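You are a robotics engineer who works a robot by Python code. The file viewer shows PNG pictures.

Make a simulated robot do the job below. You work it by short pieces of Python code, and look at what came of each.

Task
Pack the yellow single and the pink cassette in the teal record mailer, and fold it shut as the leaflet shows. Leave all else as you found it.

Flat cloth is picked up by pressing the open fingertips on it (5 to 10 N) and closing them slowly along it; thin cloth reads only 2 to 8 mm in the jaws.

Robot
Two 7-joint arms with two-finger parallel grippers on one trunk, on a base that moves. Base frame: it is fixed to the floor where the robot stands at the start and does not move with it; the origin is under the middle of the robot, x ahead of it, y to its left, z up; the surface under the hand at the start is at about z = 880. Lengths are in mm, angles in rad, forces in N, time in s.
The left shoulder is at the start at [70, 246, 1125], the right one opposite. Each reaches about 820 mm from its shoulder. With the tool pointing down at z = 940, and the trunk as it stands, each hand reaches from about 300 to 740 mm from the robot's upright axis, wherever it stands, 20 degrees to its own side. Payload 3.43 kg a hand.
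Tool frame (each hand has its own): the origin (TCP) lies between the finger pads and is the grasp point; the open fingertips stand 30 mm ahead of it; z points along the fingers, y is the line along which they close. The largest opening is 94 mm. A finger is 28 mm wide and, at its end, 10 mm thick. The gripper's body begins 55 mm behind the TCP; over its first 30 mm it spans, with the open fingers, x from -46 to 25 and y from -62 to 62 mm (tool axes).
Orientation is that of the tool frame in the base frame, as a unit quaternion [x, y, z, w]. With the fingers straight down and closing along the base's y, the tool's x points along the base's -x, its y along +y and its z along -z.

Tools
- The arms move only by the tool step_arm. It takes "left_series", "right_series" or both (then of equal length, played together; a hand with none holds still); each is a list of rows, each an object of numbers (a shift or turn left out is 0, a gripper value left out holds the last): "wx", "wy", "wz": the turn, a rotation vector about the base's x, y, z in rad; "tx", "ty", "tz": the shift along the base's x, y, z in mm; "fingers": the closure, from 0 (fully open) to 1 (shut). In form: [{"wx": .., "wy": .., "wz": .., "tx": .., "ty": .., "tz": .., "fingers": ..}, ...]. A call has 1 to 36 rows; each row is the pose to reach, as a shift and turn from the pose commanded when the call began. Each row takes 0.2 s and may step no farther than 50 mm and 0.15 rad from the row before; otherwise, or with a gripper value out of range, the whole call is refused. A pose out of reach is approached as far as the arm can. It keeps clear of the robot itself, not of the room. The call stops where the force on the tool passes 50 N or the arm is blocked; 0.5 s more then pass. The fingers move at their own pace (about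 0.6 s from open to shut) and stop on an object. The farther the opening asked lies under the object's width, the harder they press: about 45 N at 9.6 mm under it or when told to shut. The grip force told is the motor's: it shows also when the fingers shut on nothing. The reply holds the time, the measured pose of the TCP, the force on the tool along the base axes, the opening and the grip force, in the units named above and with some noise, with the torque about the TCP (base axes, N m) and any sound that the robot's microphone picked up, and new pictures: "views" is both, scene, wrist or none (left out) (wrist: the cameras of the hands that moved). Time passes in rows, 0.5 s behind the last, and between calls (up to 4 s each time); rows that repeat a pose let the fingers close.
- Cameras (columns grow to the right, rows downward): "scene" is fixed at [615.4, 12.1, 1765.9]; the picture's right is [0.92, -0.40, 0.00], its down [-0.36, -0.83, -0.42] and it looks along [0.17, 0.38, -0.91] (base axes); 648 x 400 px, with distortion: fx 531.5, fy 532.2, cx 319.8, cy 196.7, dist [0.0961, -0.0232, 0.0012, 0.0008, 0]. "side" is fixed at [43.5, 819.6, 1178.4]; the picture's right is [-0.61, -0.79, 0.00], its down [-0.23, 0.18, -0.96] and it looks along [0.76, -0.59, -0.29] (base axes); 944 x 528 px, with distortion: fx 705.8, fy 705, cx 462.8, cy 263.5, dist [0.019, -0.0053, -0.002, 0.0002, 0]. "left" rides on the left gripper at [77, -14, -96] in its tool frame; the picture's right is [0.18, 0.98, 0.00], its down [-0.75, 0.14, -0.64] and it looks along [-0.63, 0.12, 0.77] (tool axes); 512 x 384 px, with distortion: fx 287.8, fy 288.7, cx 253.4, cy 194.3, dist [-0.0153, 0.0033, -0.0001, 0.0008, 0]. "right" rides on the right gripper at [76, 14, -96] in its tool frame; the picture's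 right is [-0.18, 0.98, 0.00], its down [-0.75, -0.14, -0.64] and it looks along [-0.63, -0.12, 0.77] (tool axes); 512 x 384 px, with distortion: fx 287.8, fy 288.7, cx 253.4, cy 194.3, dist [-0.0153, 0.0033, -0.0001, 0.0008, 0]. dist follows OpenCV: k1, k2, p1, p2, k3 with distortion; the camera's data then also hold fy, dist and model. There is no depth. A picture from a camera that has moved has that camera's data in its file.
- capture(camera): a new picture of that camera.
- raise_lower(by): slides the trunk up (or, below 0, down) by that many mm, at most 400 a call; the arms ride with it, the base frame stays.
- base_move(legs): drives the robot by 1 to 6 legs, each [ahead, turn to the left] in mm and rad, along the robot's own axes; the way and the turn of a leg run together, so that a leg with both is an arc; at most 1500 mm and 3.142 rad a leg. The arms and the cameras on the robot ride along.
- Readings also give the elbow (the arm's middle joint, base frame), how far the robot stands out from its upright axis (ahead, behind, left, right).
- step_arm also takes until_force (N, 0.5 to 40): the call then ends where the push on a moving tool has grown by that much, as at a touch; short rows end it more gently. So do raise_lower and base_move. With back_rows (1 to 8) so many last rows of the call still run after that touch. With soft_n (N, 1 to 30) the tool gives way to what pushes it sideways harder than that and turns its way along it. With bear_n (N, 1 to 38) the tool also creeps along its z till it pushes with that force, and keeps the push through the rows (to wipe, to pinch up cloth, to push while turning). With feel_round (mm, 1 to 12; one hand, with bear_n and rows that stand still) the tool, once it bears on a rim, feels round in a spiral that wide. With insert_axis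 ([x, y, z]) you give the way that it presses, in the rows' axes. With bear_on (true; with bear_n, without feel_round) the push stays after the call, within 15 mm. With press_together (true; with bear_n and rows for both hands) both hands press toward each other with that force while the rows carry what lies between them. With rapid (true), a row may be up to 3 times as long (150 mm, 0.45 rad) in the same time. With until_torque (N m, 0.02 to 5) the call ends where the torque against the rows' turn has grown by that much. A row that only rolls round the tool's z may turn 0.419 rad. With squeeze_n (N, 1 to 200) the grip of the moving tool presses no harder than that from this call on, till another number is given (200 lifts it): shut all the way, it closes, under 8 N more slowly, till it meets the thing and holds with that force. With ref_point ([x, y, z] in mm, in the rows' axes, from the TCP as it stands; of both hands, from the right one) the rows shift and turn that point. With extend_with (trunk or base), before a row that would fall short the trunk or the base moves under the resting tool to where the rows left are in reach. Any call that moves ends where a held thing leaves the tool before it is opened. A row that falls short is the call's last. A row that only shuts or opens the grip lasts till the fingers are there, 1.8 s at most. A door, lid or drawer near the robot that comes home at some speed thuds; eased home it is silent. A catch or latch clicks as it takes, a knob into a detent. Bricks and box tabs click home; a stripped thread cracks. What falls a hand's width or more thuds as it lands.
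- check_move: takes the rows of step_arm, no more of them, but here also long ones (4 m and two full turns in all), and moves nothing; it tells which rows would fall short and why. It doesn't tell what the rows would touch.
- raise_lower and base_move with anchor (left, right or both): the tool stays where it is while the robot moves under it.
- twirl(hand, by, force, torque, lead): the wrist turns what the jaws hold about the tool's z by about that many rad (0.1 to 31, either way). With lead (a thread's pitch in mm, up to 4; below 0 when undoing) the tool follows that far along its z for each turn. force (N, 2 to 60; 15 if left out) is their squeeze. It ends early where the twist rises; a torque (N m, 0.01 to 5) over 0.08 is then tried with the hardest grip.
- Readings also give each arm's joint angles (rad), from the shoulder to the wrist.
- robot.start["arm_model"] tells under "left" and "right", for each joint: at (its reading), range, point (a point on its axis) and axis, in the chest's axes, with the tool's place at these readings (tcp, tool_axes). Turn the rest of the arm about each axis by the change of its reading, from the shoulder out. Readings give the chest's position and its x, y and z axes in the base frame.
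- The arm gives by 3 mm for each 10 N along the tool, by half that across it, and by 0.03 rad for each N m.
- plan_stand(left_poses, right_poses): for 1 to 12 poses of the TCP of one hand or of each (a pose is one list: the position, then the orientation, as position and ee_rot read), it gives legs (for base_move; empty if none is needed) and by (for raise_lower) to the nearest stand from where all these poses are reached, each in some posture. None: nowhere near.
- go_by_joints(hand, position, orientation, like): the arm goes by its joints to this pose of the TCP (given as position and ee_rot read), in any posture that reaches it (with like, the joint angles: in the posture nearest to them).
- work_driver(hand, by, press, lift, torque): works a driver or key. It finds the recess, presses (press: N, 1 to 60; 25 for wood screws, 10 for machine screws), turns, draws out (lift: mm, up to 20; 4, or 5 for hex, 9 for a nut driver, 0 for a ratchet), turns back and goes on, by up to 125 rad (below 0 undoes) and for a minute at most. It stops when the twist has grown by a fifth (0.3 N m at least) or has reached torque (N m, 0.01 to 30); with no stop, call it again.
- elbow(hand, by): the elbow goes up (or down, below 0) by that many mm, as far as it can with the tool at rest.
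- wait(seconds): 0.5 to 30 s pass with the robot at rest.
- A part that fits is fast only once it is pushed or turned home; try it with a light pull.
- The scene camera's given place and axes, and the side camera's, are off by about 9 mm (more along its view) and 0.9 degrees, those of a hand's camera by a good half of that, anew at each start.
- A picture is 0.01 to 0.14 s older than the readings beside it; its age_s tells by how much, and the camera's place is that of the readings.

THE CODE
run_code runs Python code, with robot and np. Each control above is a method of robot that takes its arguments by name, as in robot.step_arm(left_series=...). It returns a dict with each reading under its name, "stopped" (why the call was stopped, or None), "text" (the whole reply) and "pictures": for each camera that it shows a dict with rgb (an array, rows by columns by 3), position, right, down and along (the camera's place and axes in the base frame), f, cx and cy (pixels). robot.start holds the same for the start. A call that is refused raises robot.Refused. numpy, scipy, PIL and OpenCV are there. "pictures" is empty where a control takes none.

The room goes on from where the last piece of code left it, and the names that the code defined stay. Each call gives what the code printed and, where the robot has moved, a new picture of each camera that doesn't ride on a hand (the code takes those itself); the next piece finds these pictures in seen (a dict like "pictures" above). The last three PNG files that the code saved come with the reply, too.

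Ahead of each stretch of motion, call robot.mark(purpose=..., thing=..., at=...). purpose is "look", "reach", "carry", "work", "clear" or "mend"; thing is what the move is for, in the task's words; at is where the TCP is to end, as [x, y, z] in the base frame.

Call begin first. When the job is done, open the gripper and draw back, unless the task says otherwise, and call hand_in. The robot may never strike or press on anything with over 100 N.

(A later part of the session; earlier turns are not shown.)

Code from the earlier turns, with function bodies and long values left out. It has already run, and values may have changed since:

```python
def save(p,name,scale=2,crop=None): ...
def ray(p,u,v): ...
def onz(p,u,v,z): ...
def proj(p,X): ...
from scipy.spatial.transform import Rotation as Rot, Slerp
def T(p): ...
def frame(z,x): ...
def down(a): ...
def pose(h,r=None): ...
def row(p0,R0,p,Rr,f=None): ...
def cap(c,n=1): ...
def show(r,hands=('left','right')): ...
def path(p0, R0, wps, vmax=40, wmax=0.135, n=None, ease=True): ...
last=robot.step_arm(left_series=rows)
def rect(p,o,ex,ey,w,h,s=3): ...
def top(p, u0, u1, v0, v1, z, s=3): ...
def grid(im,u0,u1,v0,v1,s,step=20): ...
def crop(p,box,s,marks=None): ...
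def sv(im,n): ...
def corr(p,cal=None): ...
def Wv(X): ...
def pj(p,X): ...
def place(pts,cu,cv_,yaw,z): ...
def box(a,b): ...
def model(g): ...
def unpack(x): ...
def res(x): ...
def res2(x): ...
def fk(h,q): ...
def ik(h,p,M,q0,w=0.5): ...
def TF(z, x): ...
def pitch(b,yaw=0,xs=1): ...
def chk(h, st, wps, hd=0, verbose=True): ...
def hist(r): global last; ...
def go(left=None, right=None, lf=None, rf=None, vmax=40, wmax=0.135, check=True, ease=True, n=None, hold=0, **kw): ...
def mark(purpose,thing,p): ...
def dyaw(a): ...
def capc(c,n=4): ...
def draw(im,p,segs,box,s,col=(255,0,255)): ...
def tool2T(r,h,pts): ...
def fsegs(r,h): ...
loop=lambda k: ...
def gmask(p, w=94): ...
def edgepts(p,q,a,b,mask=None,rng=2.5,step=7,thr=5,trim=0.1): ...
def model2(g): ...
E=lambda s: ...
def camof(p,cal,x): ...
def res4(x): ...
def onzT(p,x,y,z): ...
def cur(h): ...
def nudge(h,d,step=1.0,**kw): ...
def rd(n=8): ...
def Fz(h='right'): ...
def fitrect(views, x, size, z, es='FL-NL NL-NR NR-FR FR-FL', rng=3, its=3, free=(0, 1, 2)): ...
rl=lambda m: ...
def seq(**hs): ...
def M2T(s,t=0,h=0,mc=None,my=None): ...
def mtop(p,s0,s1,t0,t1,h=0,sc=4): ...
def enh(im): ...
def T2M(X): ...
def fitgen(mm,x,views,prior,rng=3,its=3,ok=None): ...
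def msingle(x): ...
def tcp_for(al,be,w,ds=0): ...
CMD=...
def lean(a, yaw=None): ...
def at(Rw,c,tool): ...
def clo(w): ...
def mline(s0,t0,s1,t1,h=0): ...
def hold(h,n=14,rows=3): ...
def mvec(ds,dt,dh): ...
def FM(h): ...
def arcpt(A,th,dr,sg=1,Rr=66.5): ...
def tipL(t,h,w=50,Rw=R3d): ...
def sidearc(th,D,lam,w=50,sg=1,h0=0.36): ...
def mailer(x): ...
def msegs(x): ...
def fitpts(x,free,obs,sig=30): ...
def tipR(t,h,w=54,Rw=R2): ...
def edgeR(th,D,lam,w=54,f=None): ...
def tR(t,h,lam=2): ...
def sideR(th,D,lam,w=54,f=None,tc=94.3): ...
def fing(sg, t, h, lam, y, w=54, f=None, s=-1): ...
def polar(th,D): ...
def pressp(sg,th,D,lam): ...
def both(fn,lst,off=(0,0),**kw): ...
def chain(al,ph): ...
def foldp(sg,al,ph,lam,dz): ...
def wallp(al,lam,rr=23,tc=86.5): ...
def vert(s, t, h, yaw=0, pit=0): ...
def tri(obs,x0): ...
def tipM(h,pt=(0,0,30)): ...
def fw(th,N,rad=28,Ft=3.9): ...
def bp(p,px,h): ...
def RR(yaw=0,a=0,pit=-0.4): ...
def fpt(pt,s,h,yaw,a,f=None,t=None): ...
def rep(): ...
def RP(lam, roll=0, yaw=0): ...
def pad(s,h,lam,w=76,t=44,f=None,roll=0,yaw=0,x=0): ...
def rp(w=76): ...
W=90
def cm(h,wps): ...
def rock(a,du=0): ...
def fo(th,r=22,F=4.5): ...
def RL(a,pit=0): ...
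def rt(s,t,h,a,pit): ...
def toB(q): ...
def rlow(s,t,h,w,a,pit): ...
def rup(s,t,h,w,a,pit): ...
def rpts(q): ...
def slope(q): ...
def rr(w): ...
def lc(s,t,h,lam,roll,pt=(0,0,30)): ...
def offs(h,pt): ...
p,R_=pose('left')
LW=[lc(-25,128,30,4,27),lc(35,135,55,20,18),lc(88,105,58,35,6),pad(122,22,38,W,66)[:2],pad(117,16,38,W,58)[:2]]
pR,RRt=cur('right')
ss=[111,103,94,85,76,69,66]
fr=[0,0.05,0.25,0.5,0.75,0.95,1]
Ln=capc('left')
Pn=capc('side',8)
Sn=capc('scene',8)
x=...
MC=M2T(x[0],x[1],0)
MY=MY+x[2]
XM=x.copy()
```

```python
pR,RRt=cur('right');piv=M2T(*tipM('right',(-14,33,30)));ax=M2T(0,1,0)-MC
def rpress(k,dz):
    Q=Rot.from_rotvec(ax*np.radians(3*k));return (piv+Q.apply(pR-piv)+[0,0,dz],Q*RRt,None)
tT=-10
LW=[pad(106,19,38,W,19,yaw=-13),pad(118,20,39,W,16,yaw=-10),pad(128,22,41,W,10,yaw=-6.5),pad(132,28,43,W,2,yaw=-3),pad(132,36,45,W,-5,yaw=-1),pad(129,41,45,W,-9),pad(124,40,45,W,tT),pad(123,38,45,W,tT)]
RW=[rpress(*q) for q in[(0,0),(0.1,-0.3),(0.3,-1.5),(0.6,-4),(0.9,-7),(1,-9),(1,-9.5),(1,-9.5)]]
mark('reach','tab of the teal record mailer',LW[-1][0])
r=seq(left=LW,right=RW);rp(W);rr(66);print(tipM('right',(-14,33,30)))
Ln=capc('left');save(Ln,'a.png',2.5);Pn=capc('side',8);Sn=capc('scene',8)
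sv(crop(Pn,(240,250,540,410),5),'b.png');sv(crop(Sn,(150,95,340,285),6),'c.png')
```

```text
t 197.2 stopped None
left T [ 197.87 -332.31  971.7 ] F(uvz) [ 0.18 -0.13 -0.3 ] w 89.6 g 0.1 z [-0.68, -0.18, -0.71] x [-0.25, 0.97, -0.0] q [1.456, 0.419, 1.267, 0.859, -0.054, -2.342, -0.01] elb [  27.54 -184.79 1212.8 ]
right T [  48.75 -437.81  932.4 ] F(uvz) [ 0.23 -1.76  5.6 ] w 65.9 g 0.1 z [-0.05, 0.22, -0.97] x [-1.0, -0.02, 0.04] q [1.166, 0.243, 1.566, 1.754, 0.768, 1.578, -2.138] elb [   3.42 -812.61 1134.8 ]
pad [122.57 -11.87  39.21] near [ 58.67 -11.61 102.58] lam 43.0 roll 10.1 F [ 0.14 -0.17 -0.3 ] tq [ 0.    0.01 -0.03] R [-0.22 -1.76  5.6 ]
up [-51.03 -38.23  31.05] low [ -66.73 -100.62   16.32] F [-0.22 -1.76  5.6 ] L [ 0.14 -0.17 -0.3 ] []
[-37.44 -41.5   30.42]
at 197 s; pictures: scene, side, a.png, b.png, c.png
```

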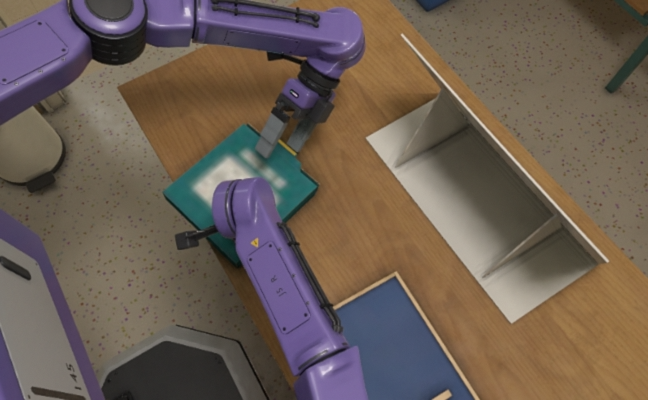

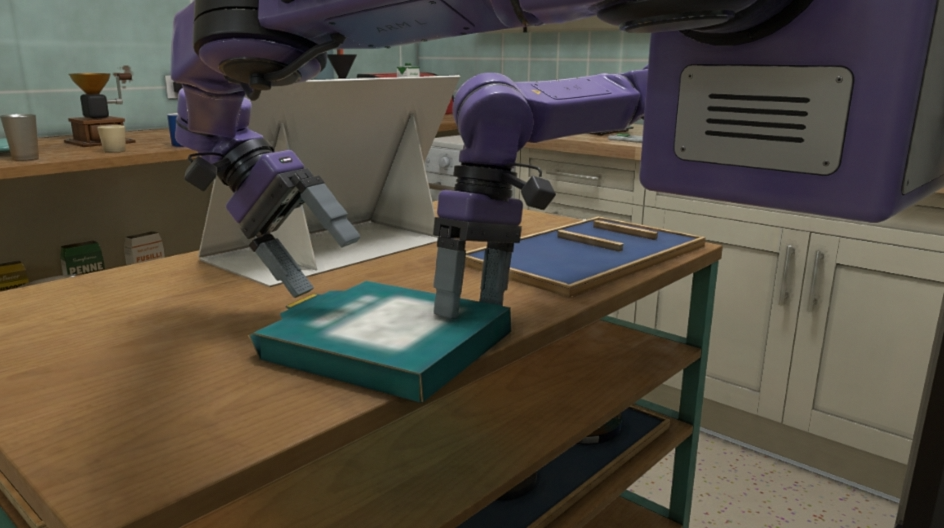

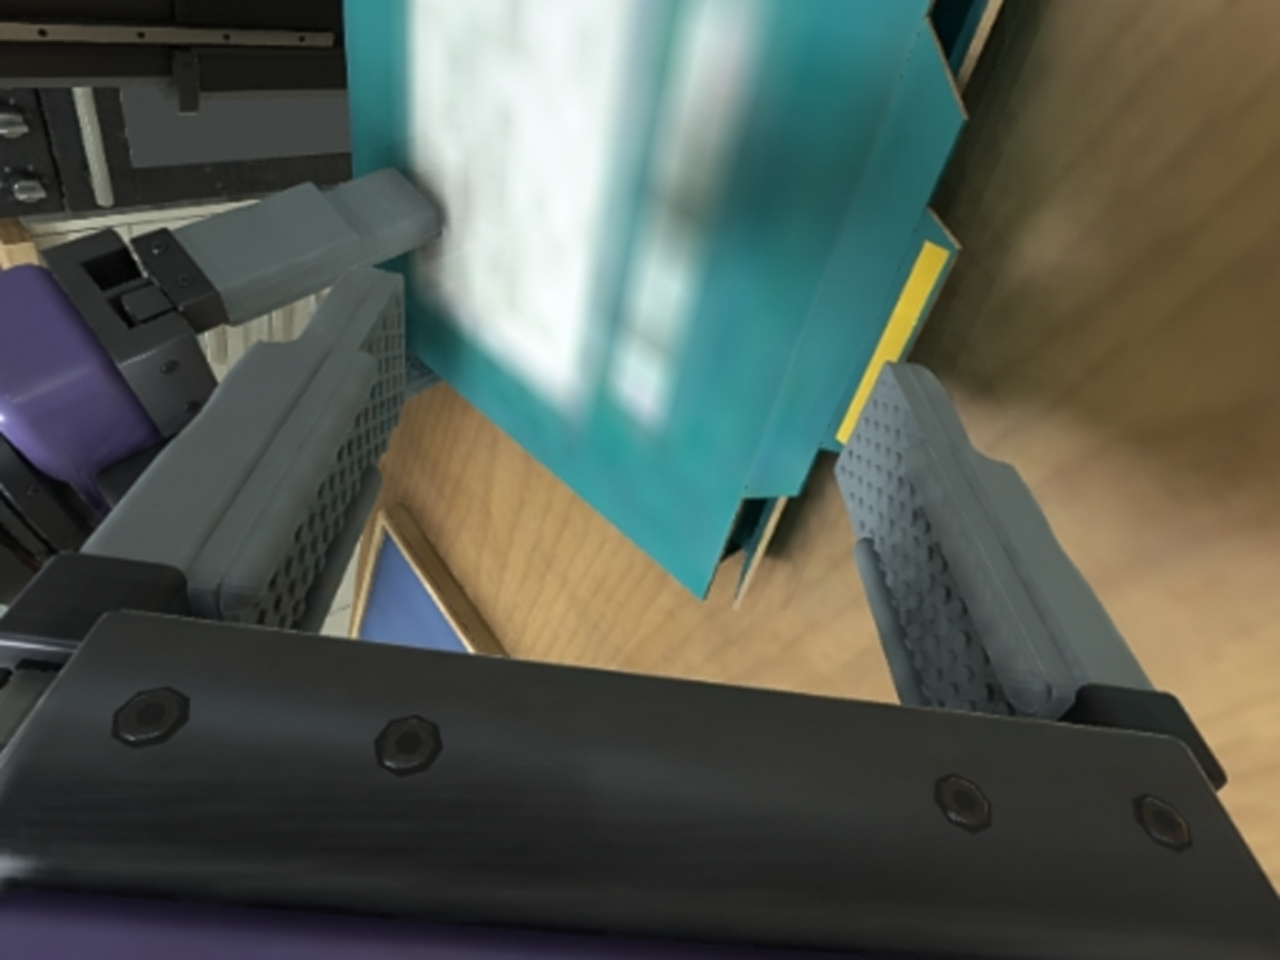

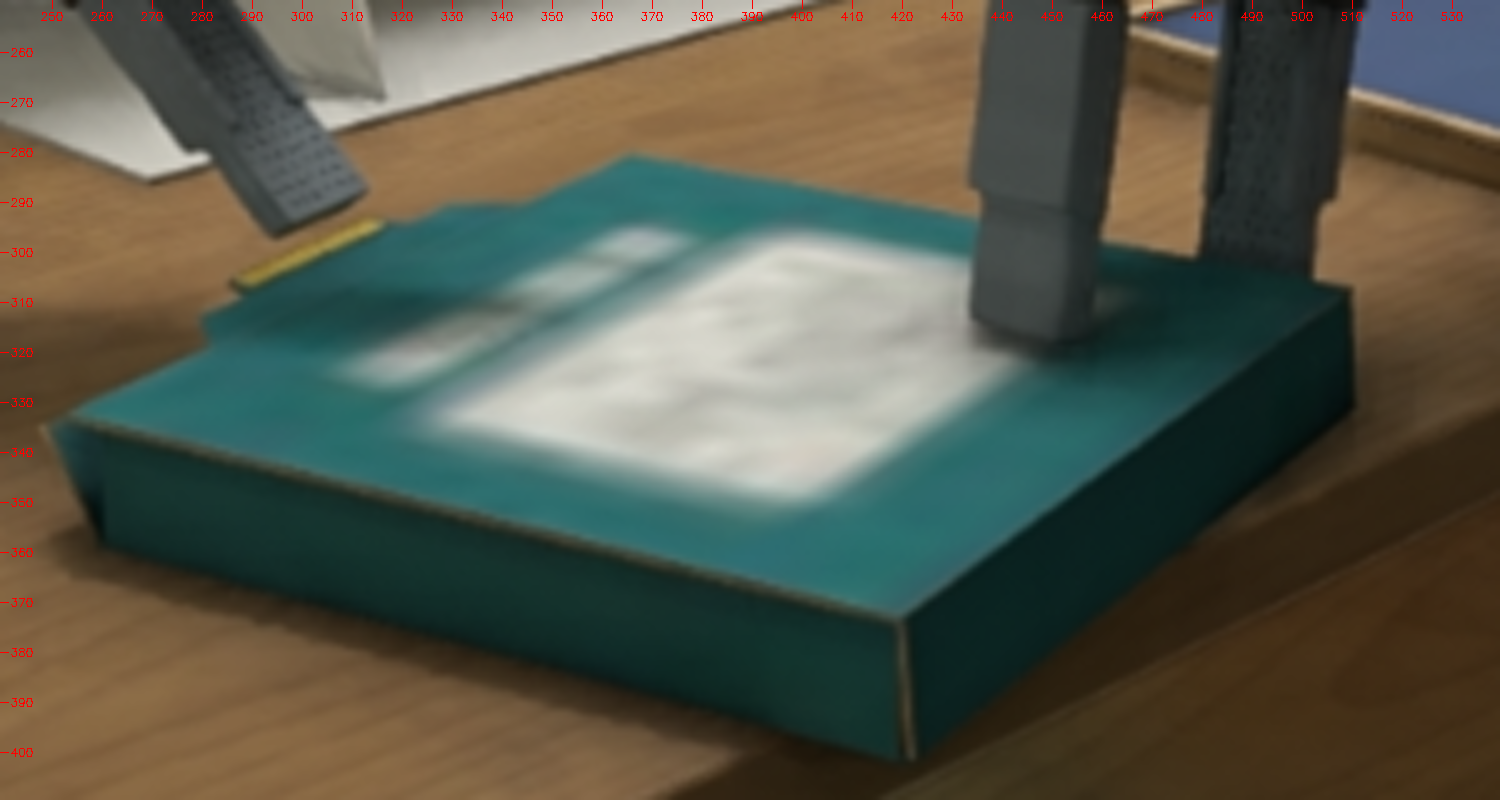

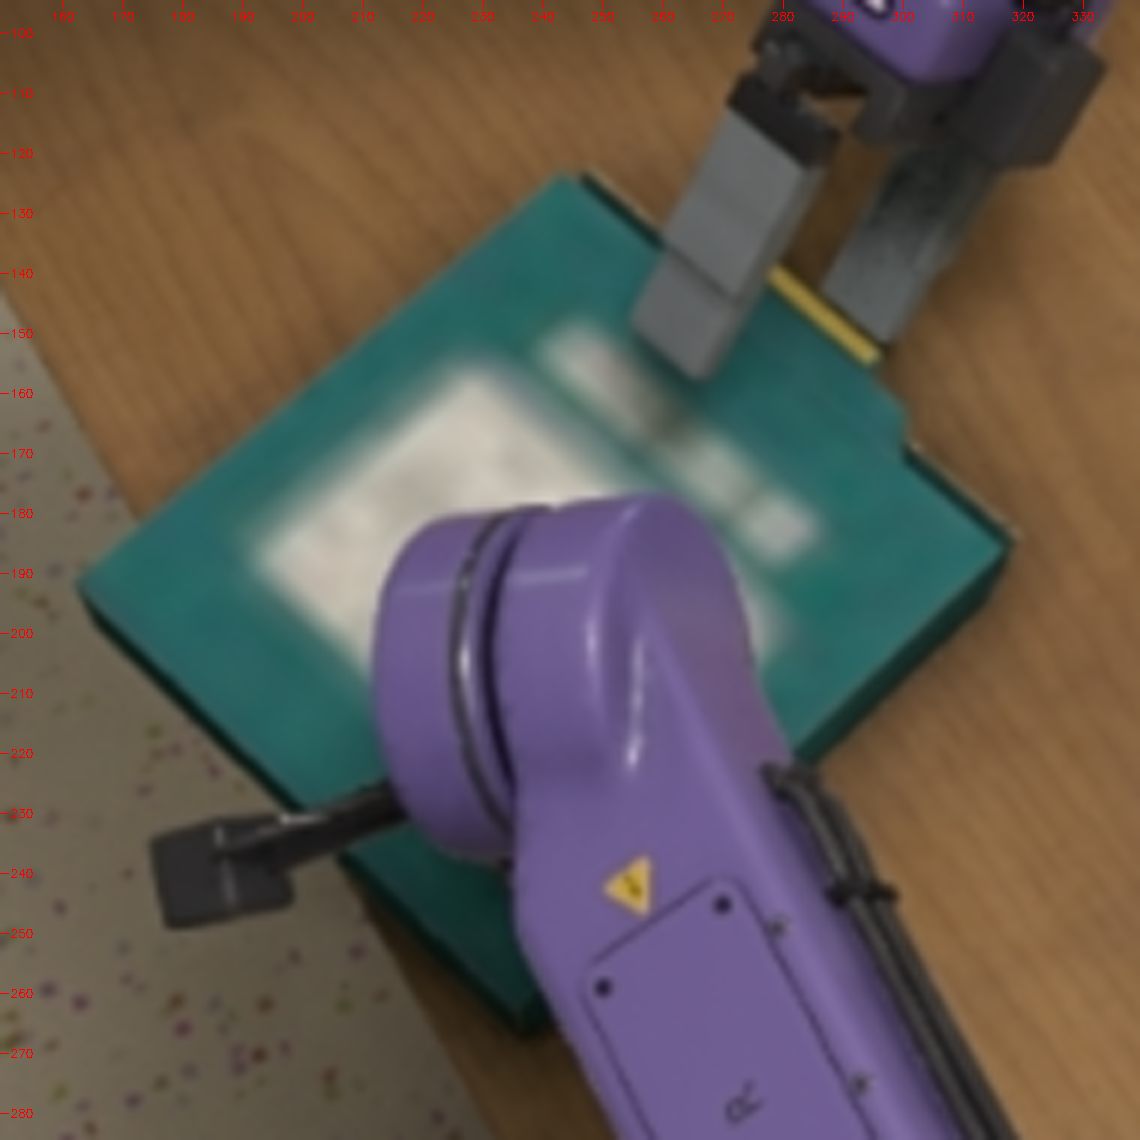

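```python
r=hold('right',15);rp(W)
Ln=capc('left',8);Pn=capc('side',8)
sv(crop(Ln,(260,0,420,130),8),'a.png');sv(crop(Ln,(260,125,420,255),8),'b.png');sv(crop(Pn,(240,270,380,370),10),'c.png')
```

```text
t 197.9 stopped None
right T [  49.11 -436.15  930.8 ] F(uvz) [-0.78 -3.02 14.1 ] w 66.0 g 0.1 z [-0.05, 0.23, -0.97] x [-1.0, -0.02, 0.04] q [1.162, 0.248, 1.567, 1.756, 0.768, 1.566, -2.14] elb [   2.39 -810.12 1136.2 ]
pad [120.17 -12.44  38.33] near [ 56.17 -11.99 101.61] lam 42.9 roll 10.1 F [-0.25 -0.33  0.1 ] tq [ 0.02 -0.03  0.03] R [-1.51 -2.72 14.1 ]
at 198 s; pictures: scene, side, a.png, b.png, c.png
```

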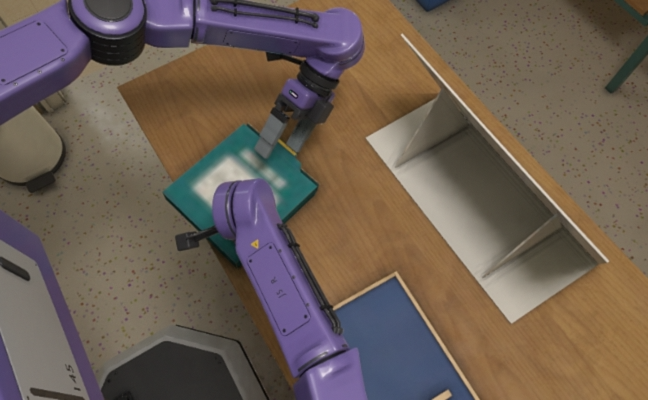

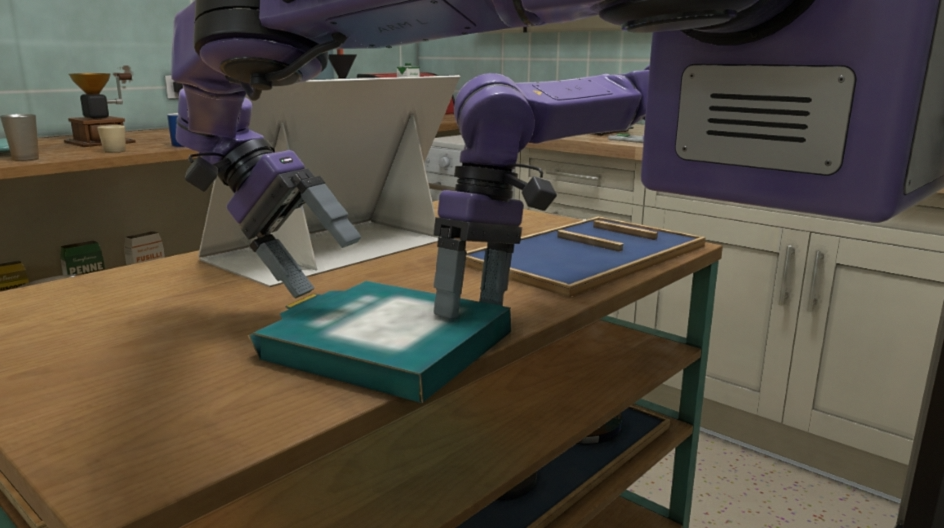

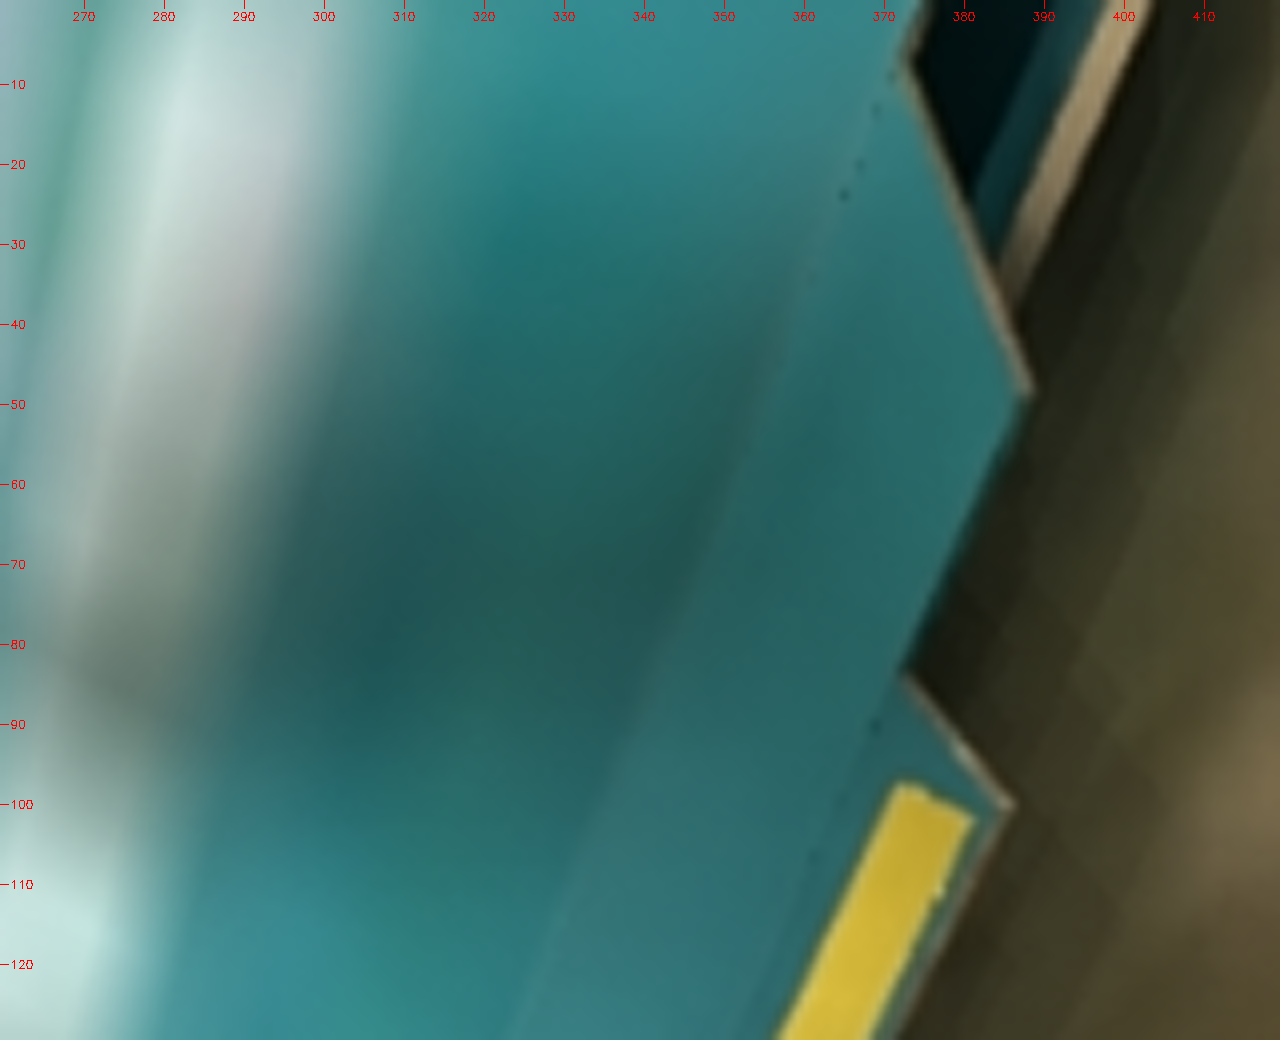

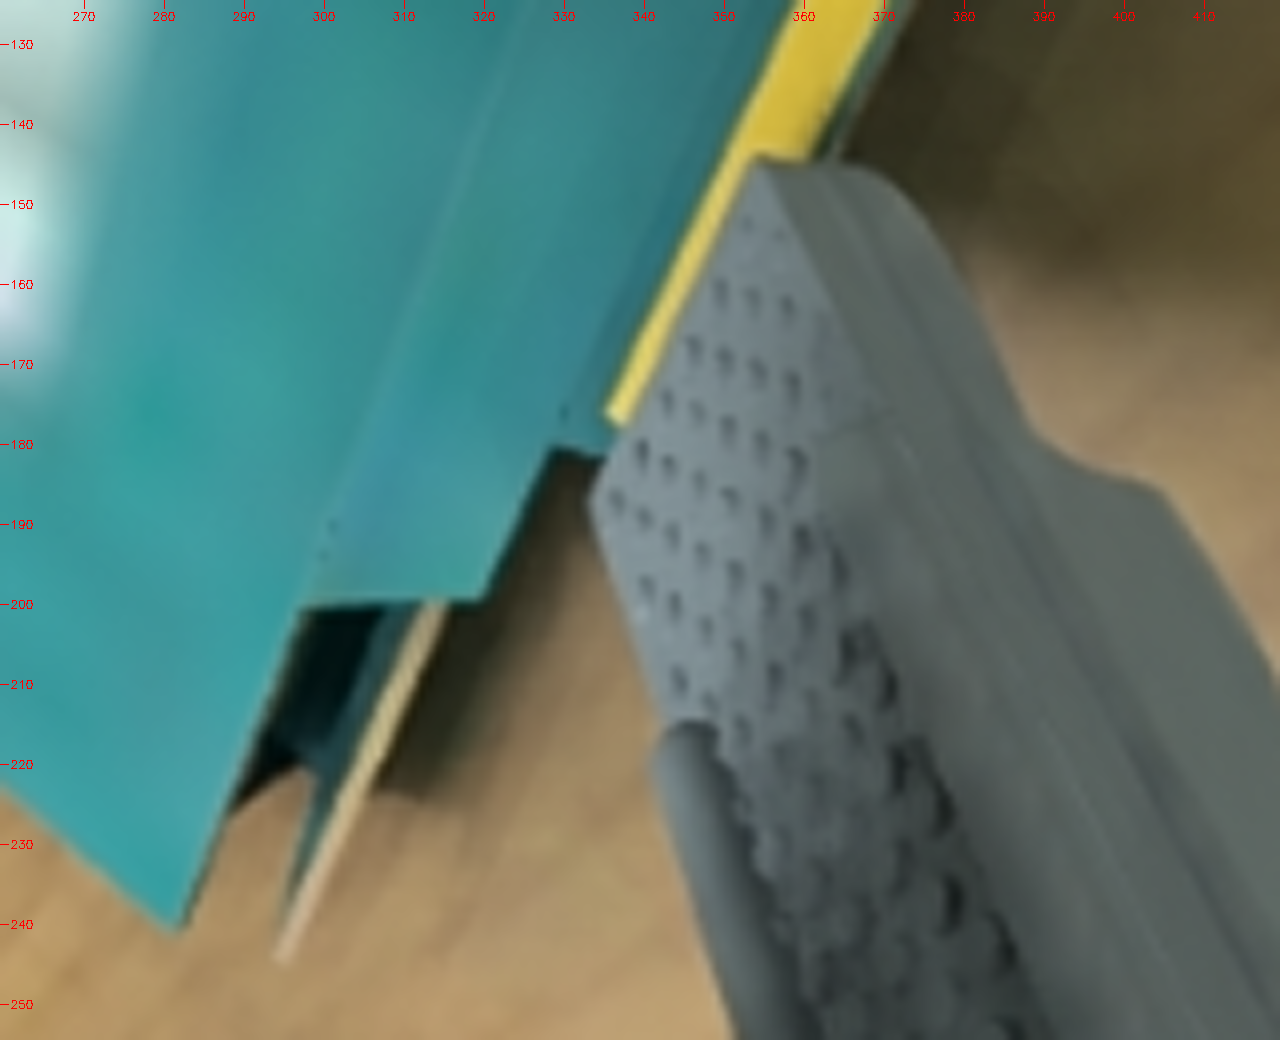

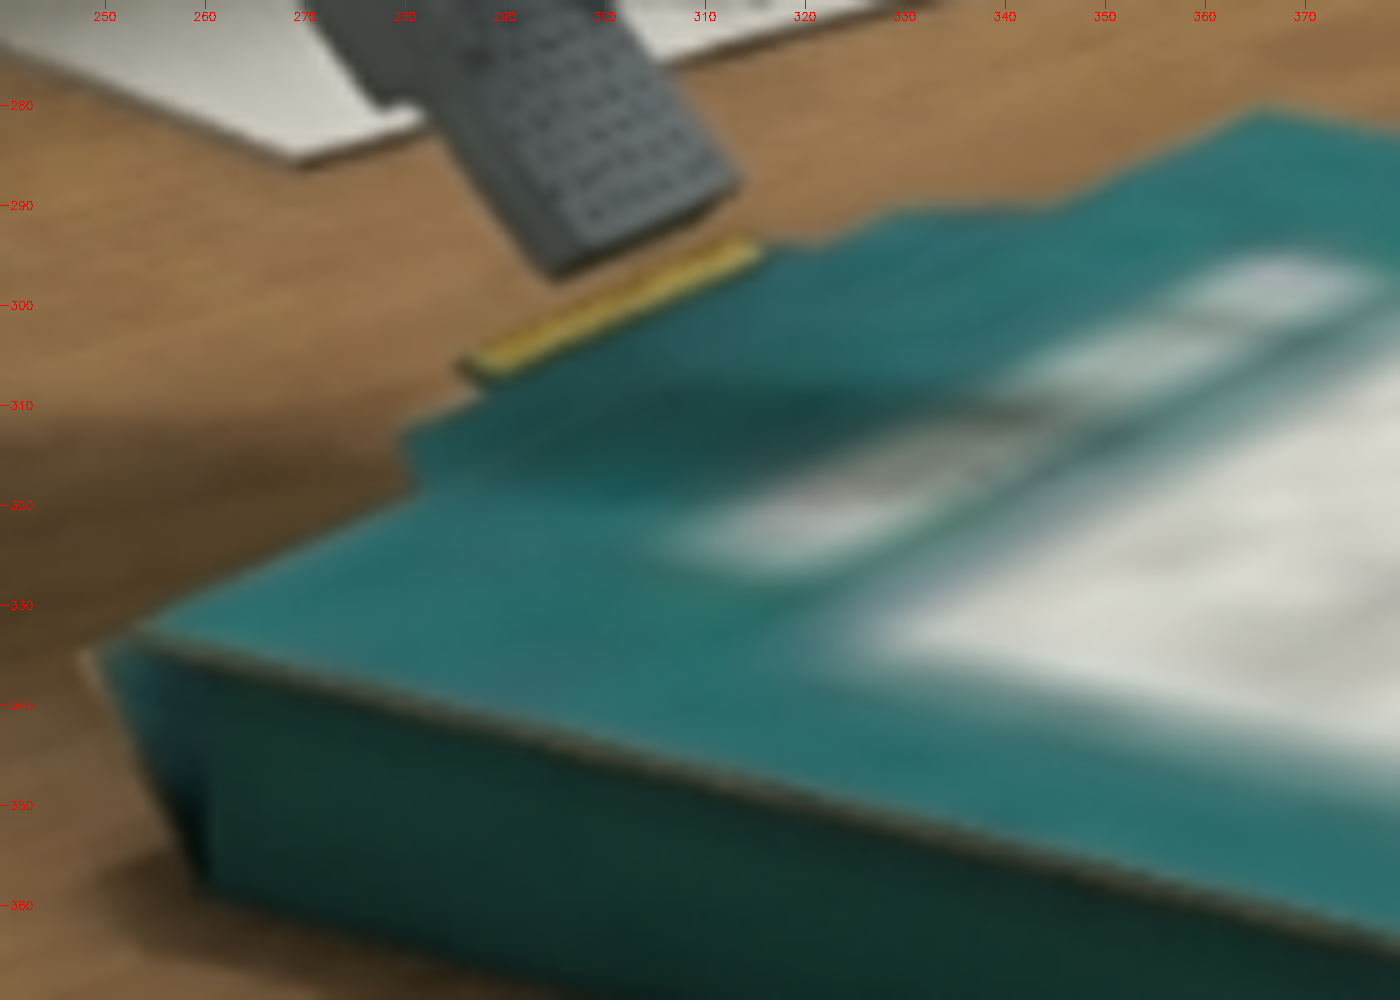

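```python
for k,a_,b_ in[('l0L',(372.5,7.5),(281.5,318.5)),('lL',(388,49),(279.3,313.3)),('t0L',(372.3,83.5),(288,309)),('tL',(385.5,100),(285,306)),('l0R',(297.3,200.7),(345,290)),('lR',(320,199.3),(329,290.5)),('dR',(281.7,241.3),(365.5,280.3)),('padL',(353.5,144),(298.5,294.3)),('padR',(333,187.5),(314,288))]:
    print(k,T2M(tri([(Ln,a_),(Pn,b_)],M2T(110,0,30))))
print(tipM('left',(14,44.8,30)),tipM('left',(-14,44.8,30)),T2M(cur('left')[0]+cur('left')[1].apply((0,45,30))))
x=XM.copy();x[7]=65;x[8]=90;x[9]=90;x[10]=0
x=fitpts(x,[0,1,2,7,8,9,10,11],[(Pn,{'fL':(248.8,334.7),'bFL':(260,358.5),'dL':(253,333.3),'dR':(365.5,281),'wL':(420,374),'bNL':(421.5,400.5)}),(Ln,{'fR':(294.5,244.3),'dR':(282.5,241.3),'l0L':(373.7,7.7),'lL':(389,48.5),'tL':(386.5,100),'l0R':(298,200.7),'lR':(321,199.3)})],sig=60)
```

```text
[ 171.4 -270.7  908.7] [ 0.3 -0.1  0.9 -0.4]
l0L [101.73  54.49  29.23]
[ 187.4 -279.   908.5] [ 0.5 -0.2  1.3 -0.6]
lL [115.08  42.38  28.95]
[ 191.2 -293.1  909. ] [ 0.6 -0.3  1.5 -0.9]
t0L [115.17  27.86  29.49]
[ 200.6 -294.8  909.3] [ 0.4 -0.2  0.9 -0.5]
tL [123.89  23.79  29.78]
[ 198.  -376.7  908.6] [ 0.4 -0.2  0.5 -0.6]
l0R [100.7  -54.78  29.08]
[ 208.6 -361.2  909.4] [ 0.4 -0.2  0.6 -0.6]
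lR [114.8  -42.46  29.91]
[ 208.2 -416.5  908.7] [ 0.2 -0.1  0.2 -0.3]
dR [100.47 -95.86  29.19]
[ 204.1 -316.1  917.3] [ 0.5 -0.2  1.1 -0.8]
padL [121.87   2.31  37.85]
[ 210.8 -342.4  917.2] [ 0.6 -0.3  1.1 -1. ]
padR [121.73 -24.8   37.67]
[120.09   1.56  38.43] [119.96 -26.44  38.5 ] [123. -10.  38.]
x [-0.17  0.72 -0.28 93.01 75.   90.   70.   62.52 89.36 90.71 -8.7   3.1 ] res [ 0.6 -0.6  0.8  0.3  0.9 -0.7  0.6 -0.2 -0.3 -0.9 -0.7  0.9  0.3  0.1  0.2 -0.  -0.8  0.3  0.6 -1.1  0.   0.2  1.2 -2.  -0.3  0.9]
at 198 s; pictures: none, as the robot has not moved
```

```python
mark('work','tab of the teal record mailer',pad(108,21,45,W,tT)[0])
r=seq(left=[pad(s,h,45,W,tT) for s,h in[(122.8,33.5),(122.3,28),(121.3,23),(119.6,20.3),(117.6,18.5),(117.6,18.5)]]);rp(W)
Ln=capc('left',8);Pn=capc('side',8)
sv(crop(Ln,(280,10,440,230),5),'a.png');sv(crop(Pn,(240,270,380,370),8),'b.png')
```

```text
t 199.5 stopped None
left T [ 193.79 -332.49  953.3 ] F(uvz) [2.92 2.48 4.3 ] w 89.5 g 0.0 z [-0.68, -0.17, -0.71] x [-0.25, 0.97, -0.0] q [1.419, 0.415, 1.29, 0.852, -0.106, -2.311, -0.037] elb [  26.8  -185.68 1199.7 ]
pad [118.94 -11.12  20.88] near [ 54.62 -10.64  83.83] lam 42.6 roll 10.1 F [3.45 1.66 4.3 ] tq [ 0.12 -0.22 -0.04] R [-2.26 -2.94 13.7 ]
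at 200 s; pictures: scene, side, a.png, b.png
```

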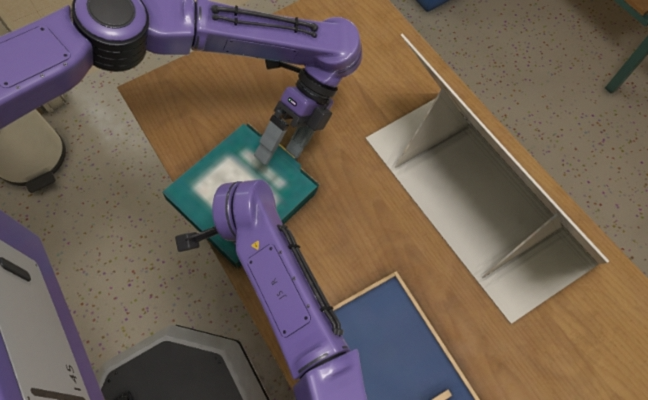

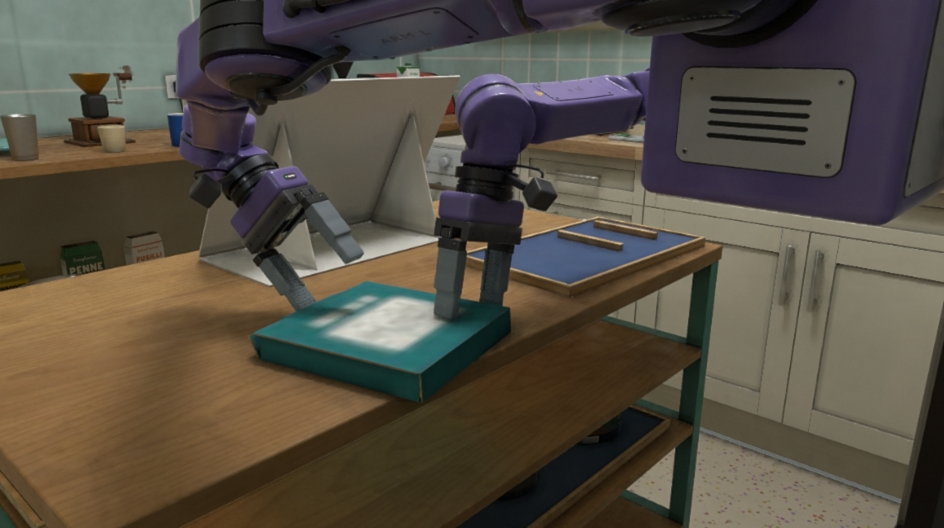

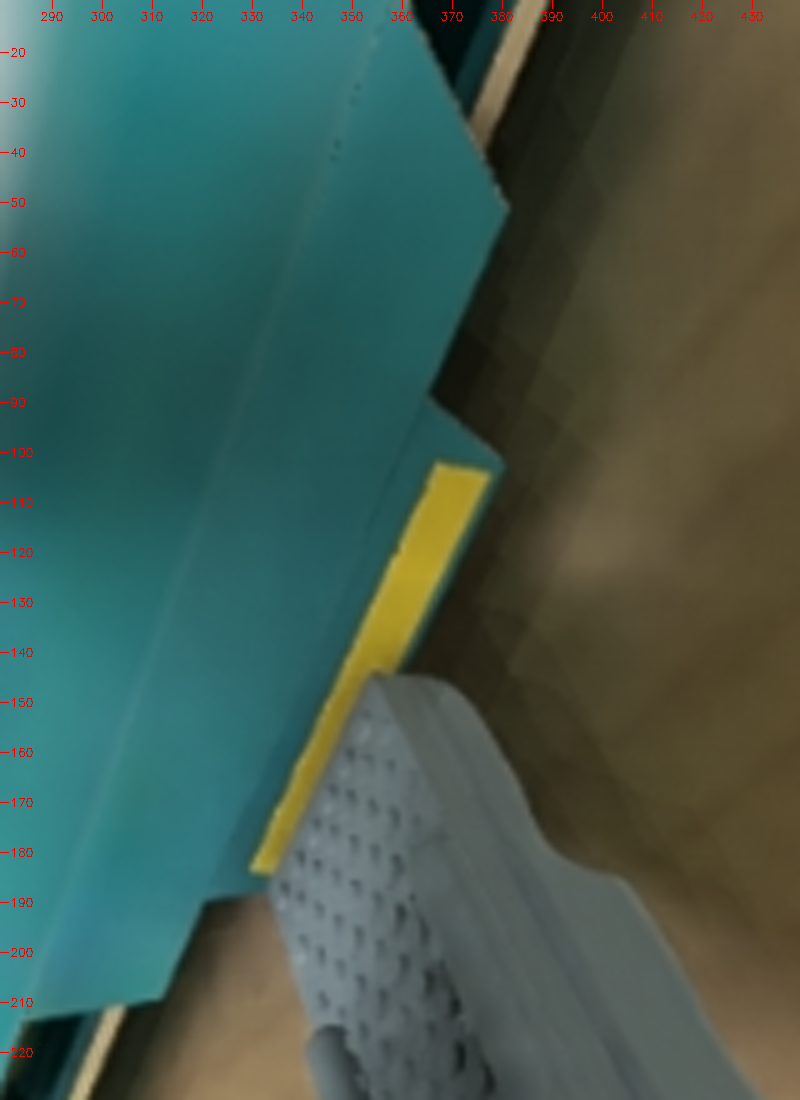

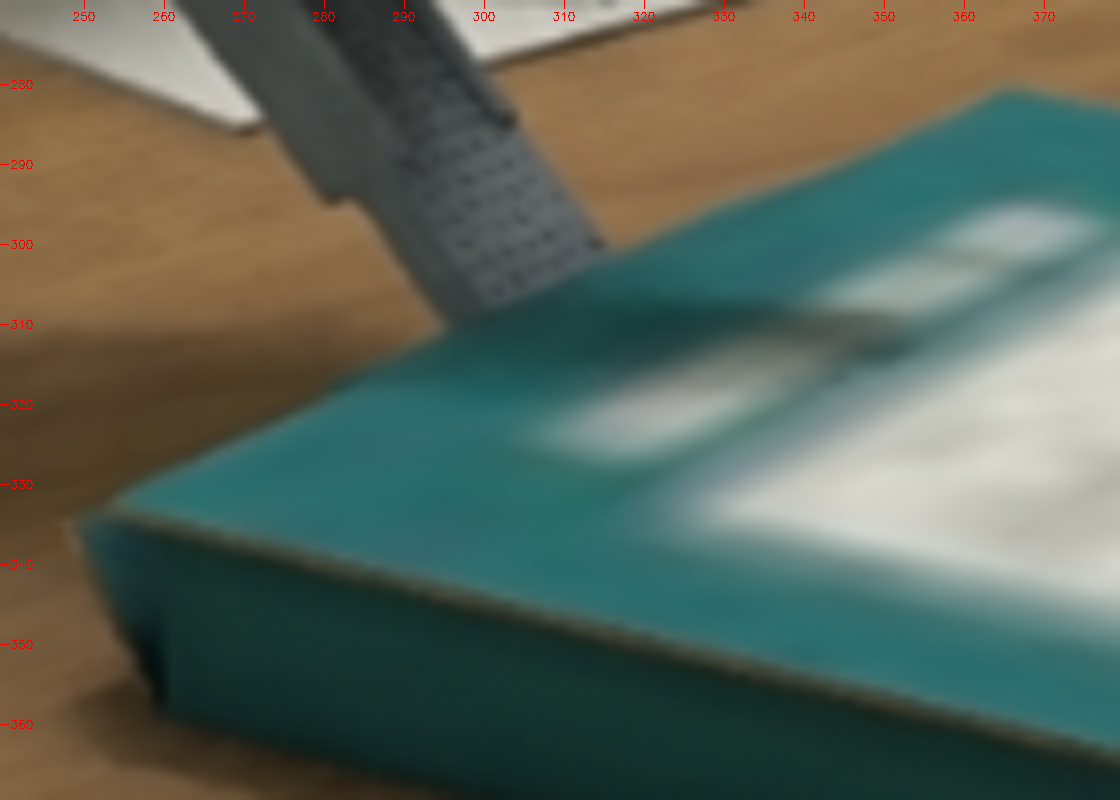

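```python
import inspect
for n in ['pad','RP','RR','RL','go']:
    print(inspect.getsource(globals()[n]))
L0=capc('left',4);S0=capc('scene',4);D0=capc('side',4)
save(L0,'a.png',2);save(S0,'b.png',2);save(D0,'c.png',1.5)
rp(W);rr(66)
```

```text
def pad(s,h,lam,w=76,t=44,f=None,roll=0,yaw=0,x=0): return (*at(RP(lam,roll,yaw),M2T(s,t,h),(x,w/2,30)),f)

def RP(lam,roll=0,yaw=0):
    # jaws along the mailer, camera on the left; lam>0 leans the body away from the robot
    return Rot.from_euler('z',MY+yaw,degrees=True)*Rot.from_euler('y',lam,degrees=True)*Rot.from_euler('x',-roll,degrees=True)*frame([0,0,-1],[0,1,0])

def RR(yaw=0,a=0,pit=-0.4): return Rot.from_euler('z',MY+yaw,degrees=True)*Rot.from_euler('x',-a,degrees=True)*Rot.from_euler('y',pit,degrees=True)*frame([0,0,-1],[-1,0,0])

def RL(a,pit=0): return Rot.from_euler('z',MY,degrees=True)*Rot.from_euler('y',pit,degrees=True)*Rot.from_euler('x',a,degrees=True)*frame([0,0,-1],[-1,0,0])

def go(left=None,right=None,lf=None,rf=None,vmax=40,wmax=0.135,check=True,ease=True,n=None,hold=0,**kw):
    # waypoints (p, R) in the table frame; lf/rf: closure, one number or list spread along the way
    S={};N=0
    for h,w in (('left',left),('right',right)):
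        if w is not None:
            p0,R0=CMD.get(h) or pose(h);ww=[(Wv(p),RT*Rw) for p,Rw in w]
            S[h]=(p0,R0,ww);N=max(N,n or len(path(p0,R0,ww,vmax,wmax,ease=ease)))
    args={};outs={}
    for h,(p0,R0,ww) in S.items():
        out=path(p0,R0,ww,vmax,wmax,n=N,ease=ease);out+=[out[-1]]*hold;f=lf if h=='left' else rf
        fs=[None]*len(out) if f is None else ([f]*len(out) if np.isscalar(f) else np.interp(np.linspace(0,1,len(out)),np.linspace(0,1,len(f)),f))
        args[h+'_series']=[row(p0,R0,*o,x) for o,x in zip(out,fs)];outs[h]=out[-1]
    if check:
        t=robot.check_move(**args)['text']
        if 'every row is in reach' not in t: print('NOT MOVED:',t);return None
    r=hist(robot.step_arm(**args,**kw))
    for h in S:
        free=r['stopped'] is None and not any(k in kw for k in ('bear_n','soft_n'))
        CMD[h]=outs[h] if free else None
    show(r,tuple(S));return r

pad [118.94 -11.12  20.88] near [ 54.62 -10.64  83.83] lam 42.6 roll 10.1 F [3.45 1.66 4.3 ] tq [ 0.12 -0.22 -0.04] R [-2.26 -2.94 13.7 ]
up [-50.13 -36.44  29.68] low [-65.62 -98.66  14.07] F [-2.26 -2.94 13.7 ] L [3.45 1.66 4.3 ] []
at 200 s; pictures: a.png, b.png, c.png
```

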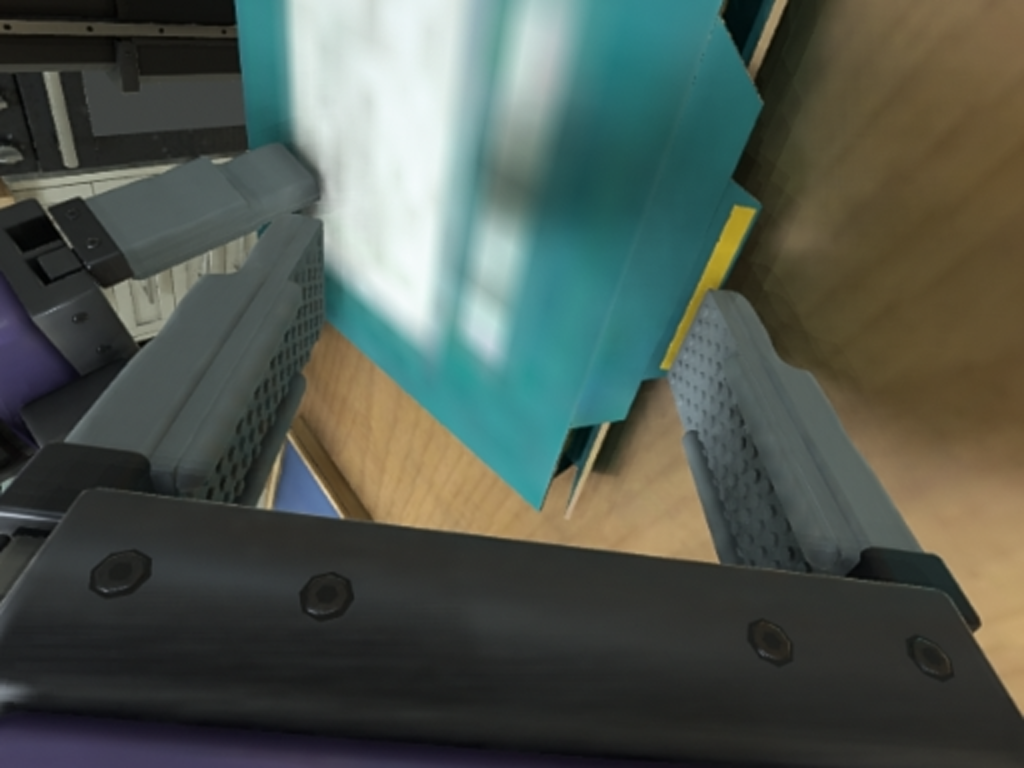

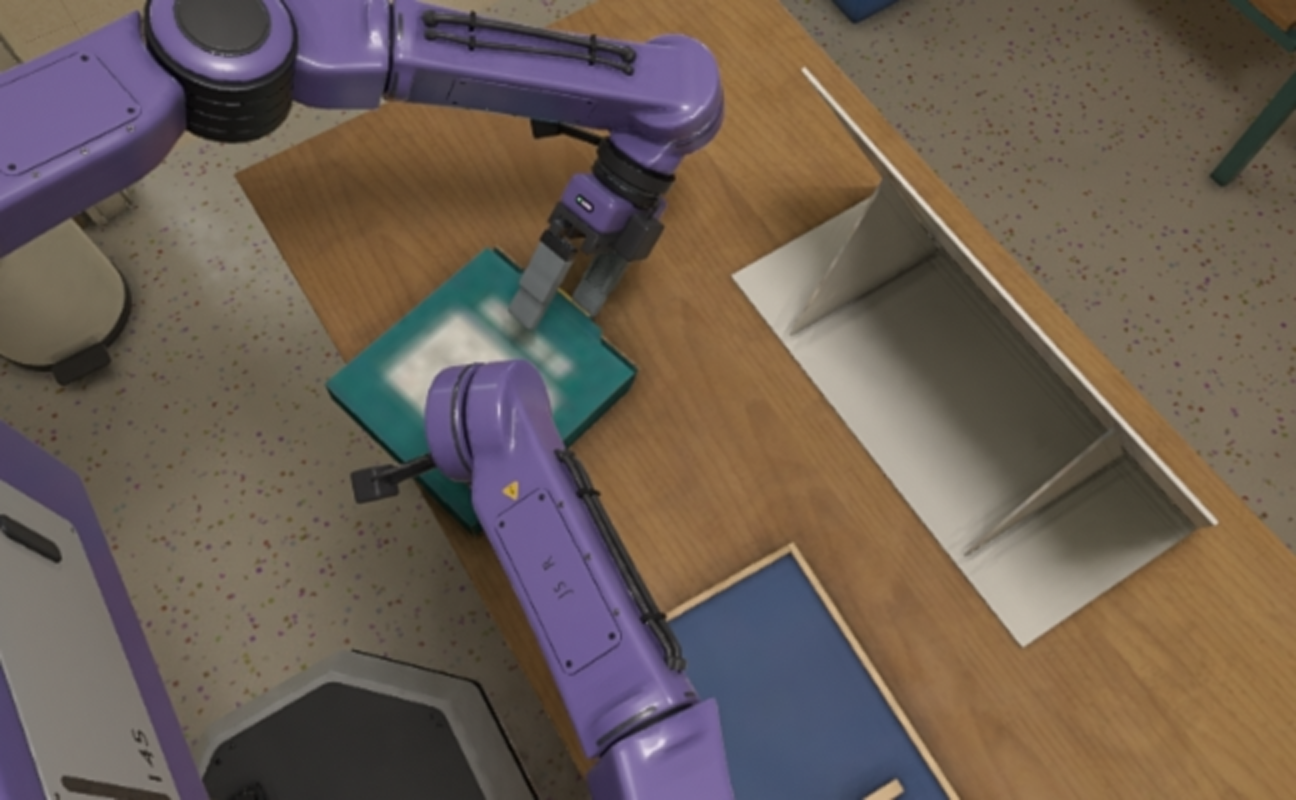

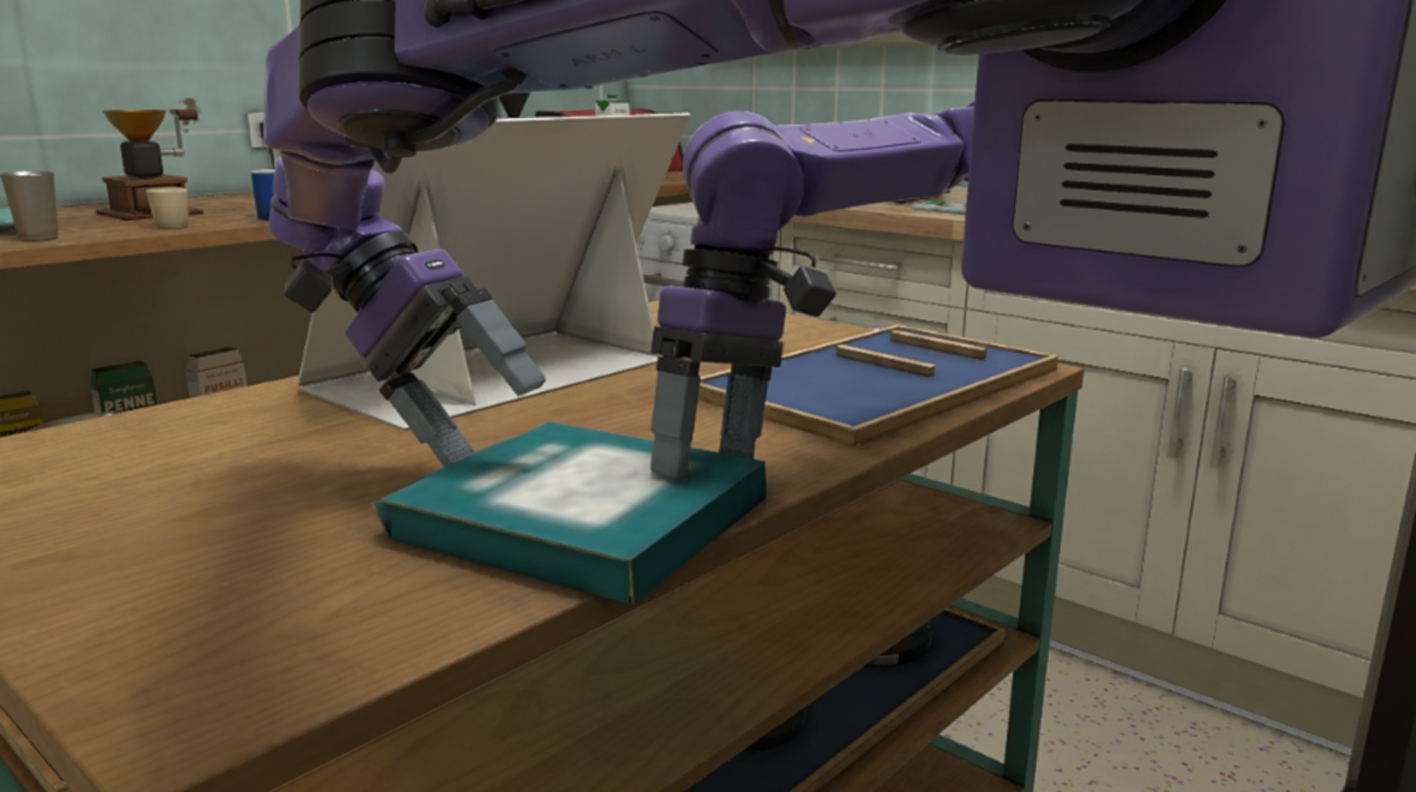

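```python
mark('work','tab of the teal record mailer',pad(114,18.5,45,W,tT)[0])
r=seq(left=[pad(116.6,17.9,45,W,tT),pad(115.7,17.6,45,W,tT),pad(114.8,17.9,45,W,tT),pad(114,18.5,45,W,tT)])
rp(W)
L1=capc('left',4)
sv(np.hstack([crop(L0,(270,20,430,270),4),crop(L1,(270,20,430,270),4)]),'a.png')
```

```text
t 200.6 stopped None
left T [ 191.94 -334.02  953.9 ] F(uvz) [7.61 1.44 1.4 ] w 89.9 g 2.8 z [-0.67, -0.17, -0.72] x [-0.25, 0.97, 0.0] q [1.422, 0.431, 1.292, 0.883, -0.126, -2.292, -0.038] elb [  26.85 -180.83 1200.7 ]
pad [117.11 -11.91  21.56] near [ 52.36 -11.66  84.07] lam 42.3 roll 9.8 F [ 7.73 -0.53  1.4 ] tq [ 0.14 -0.42  0.  ] R [-4.14 -2.24 15.5 ]
at 201 s; pictures: scene, side, a.png
```

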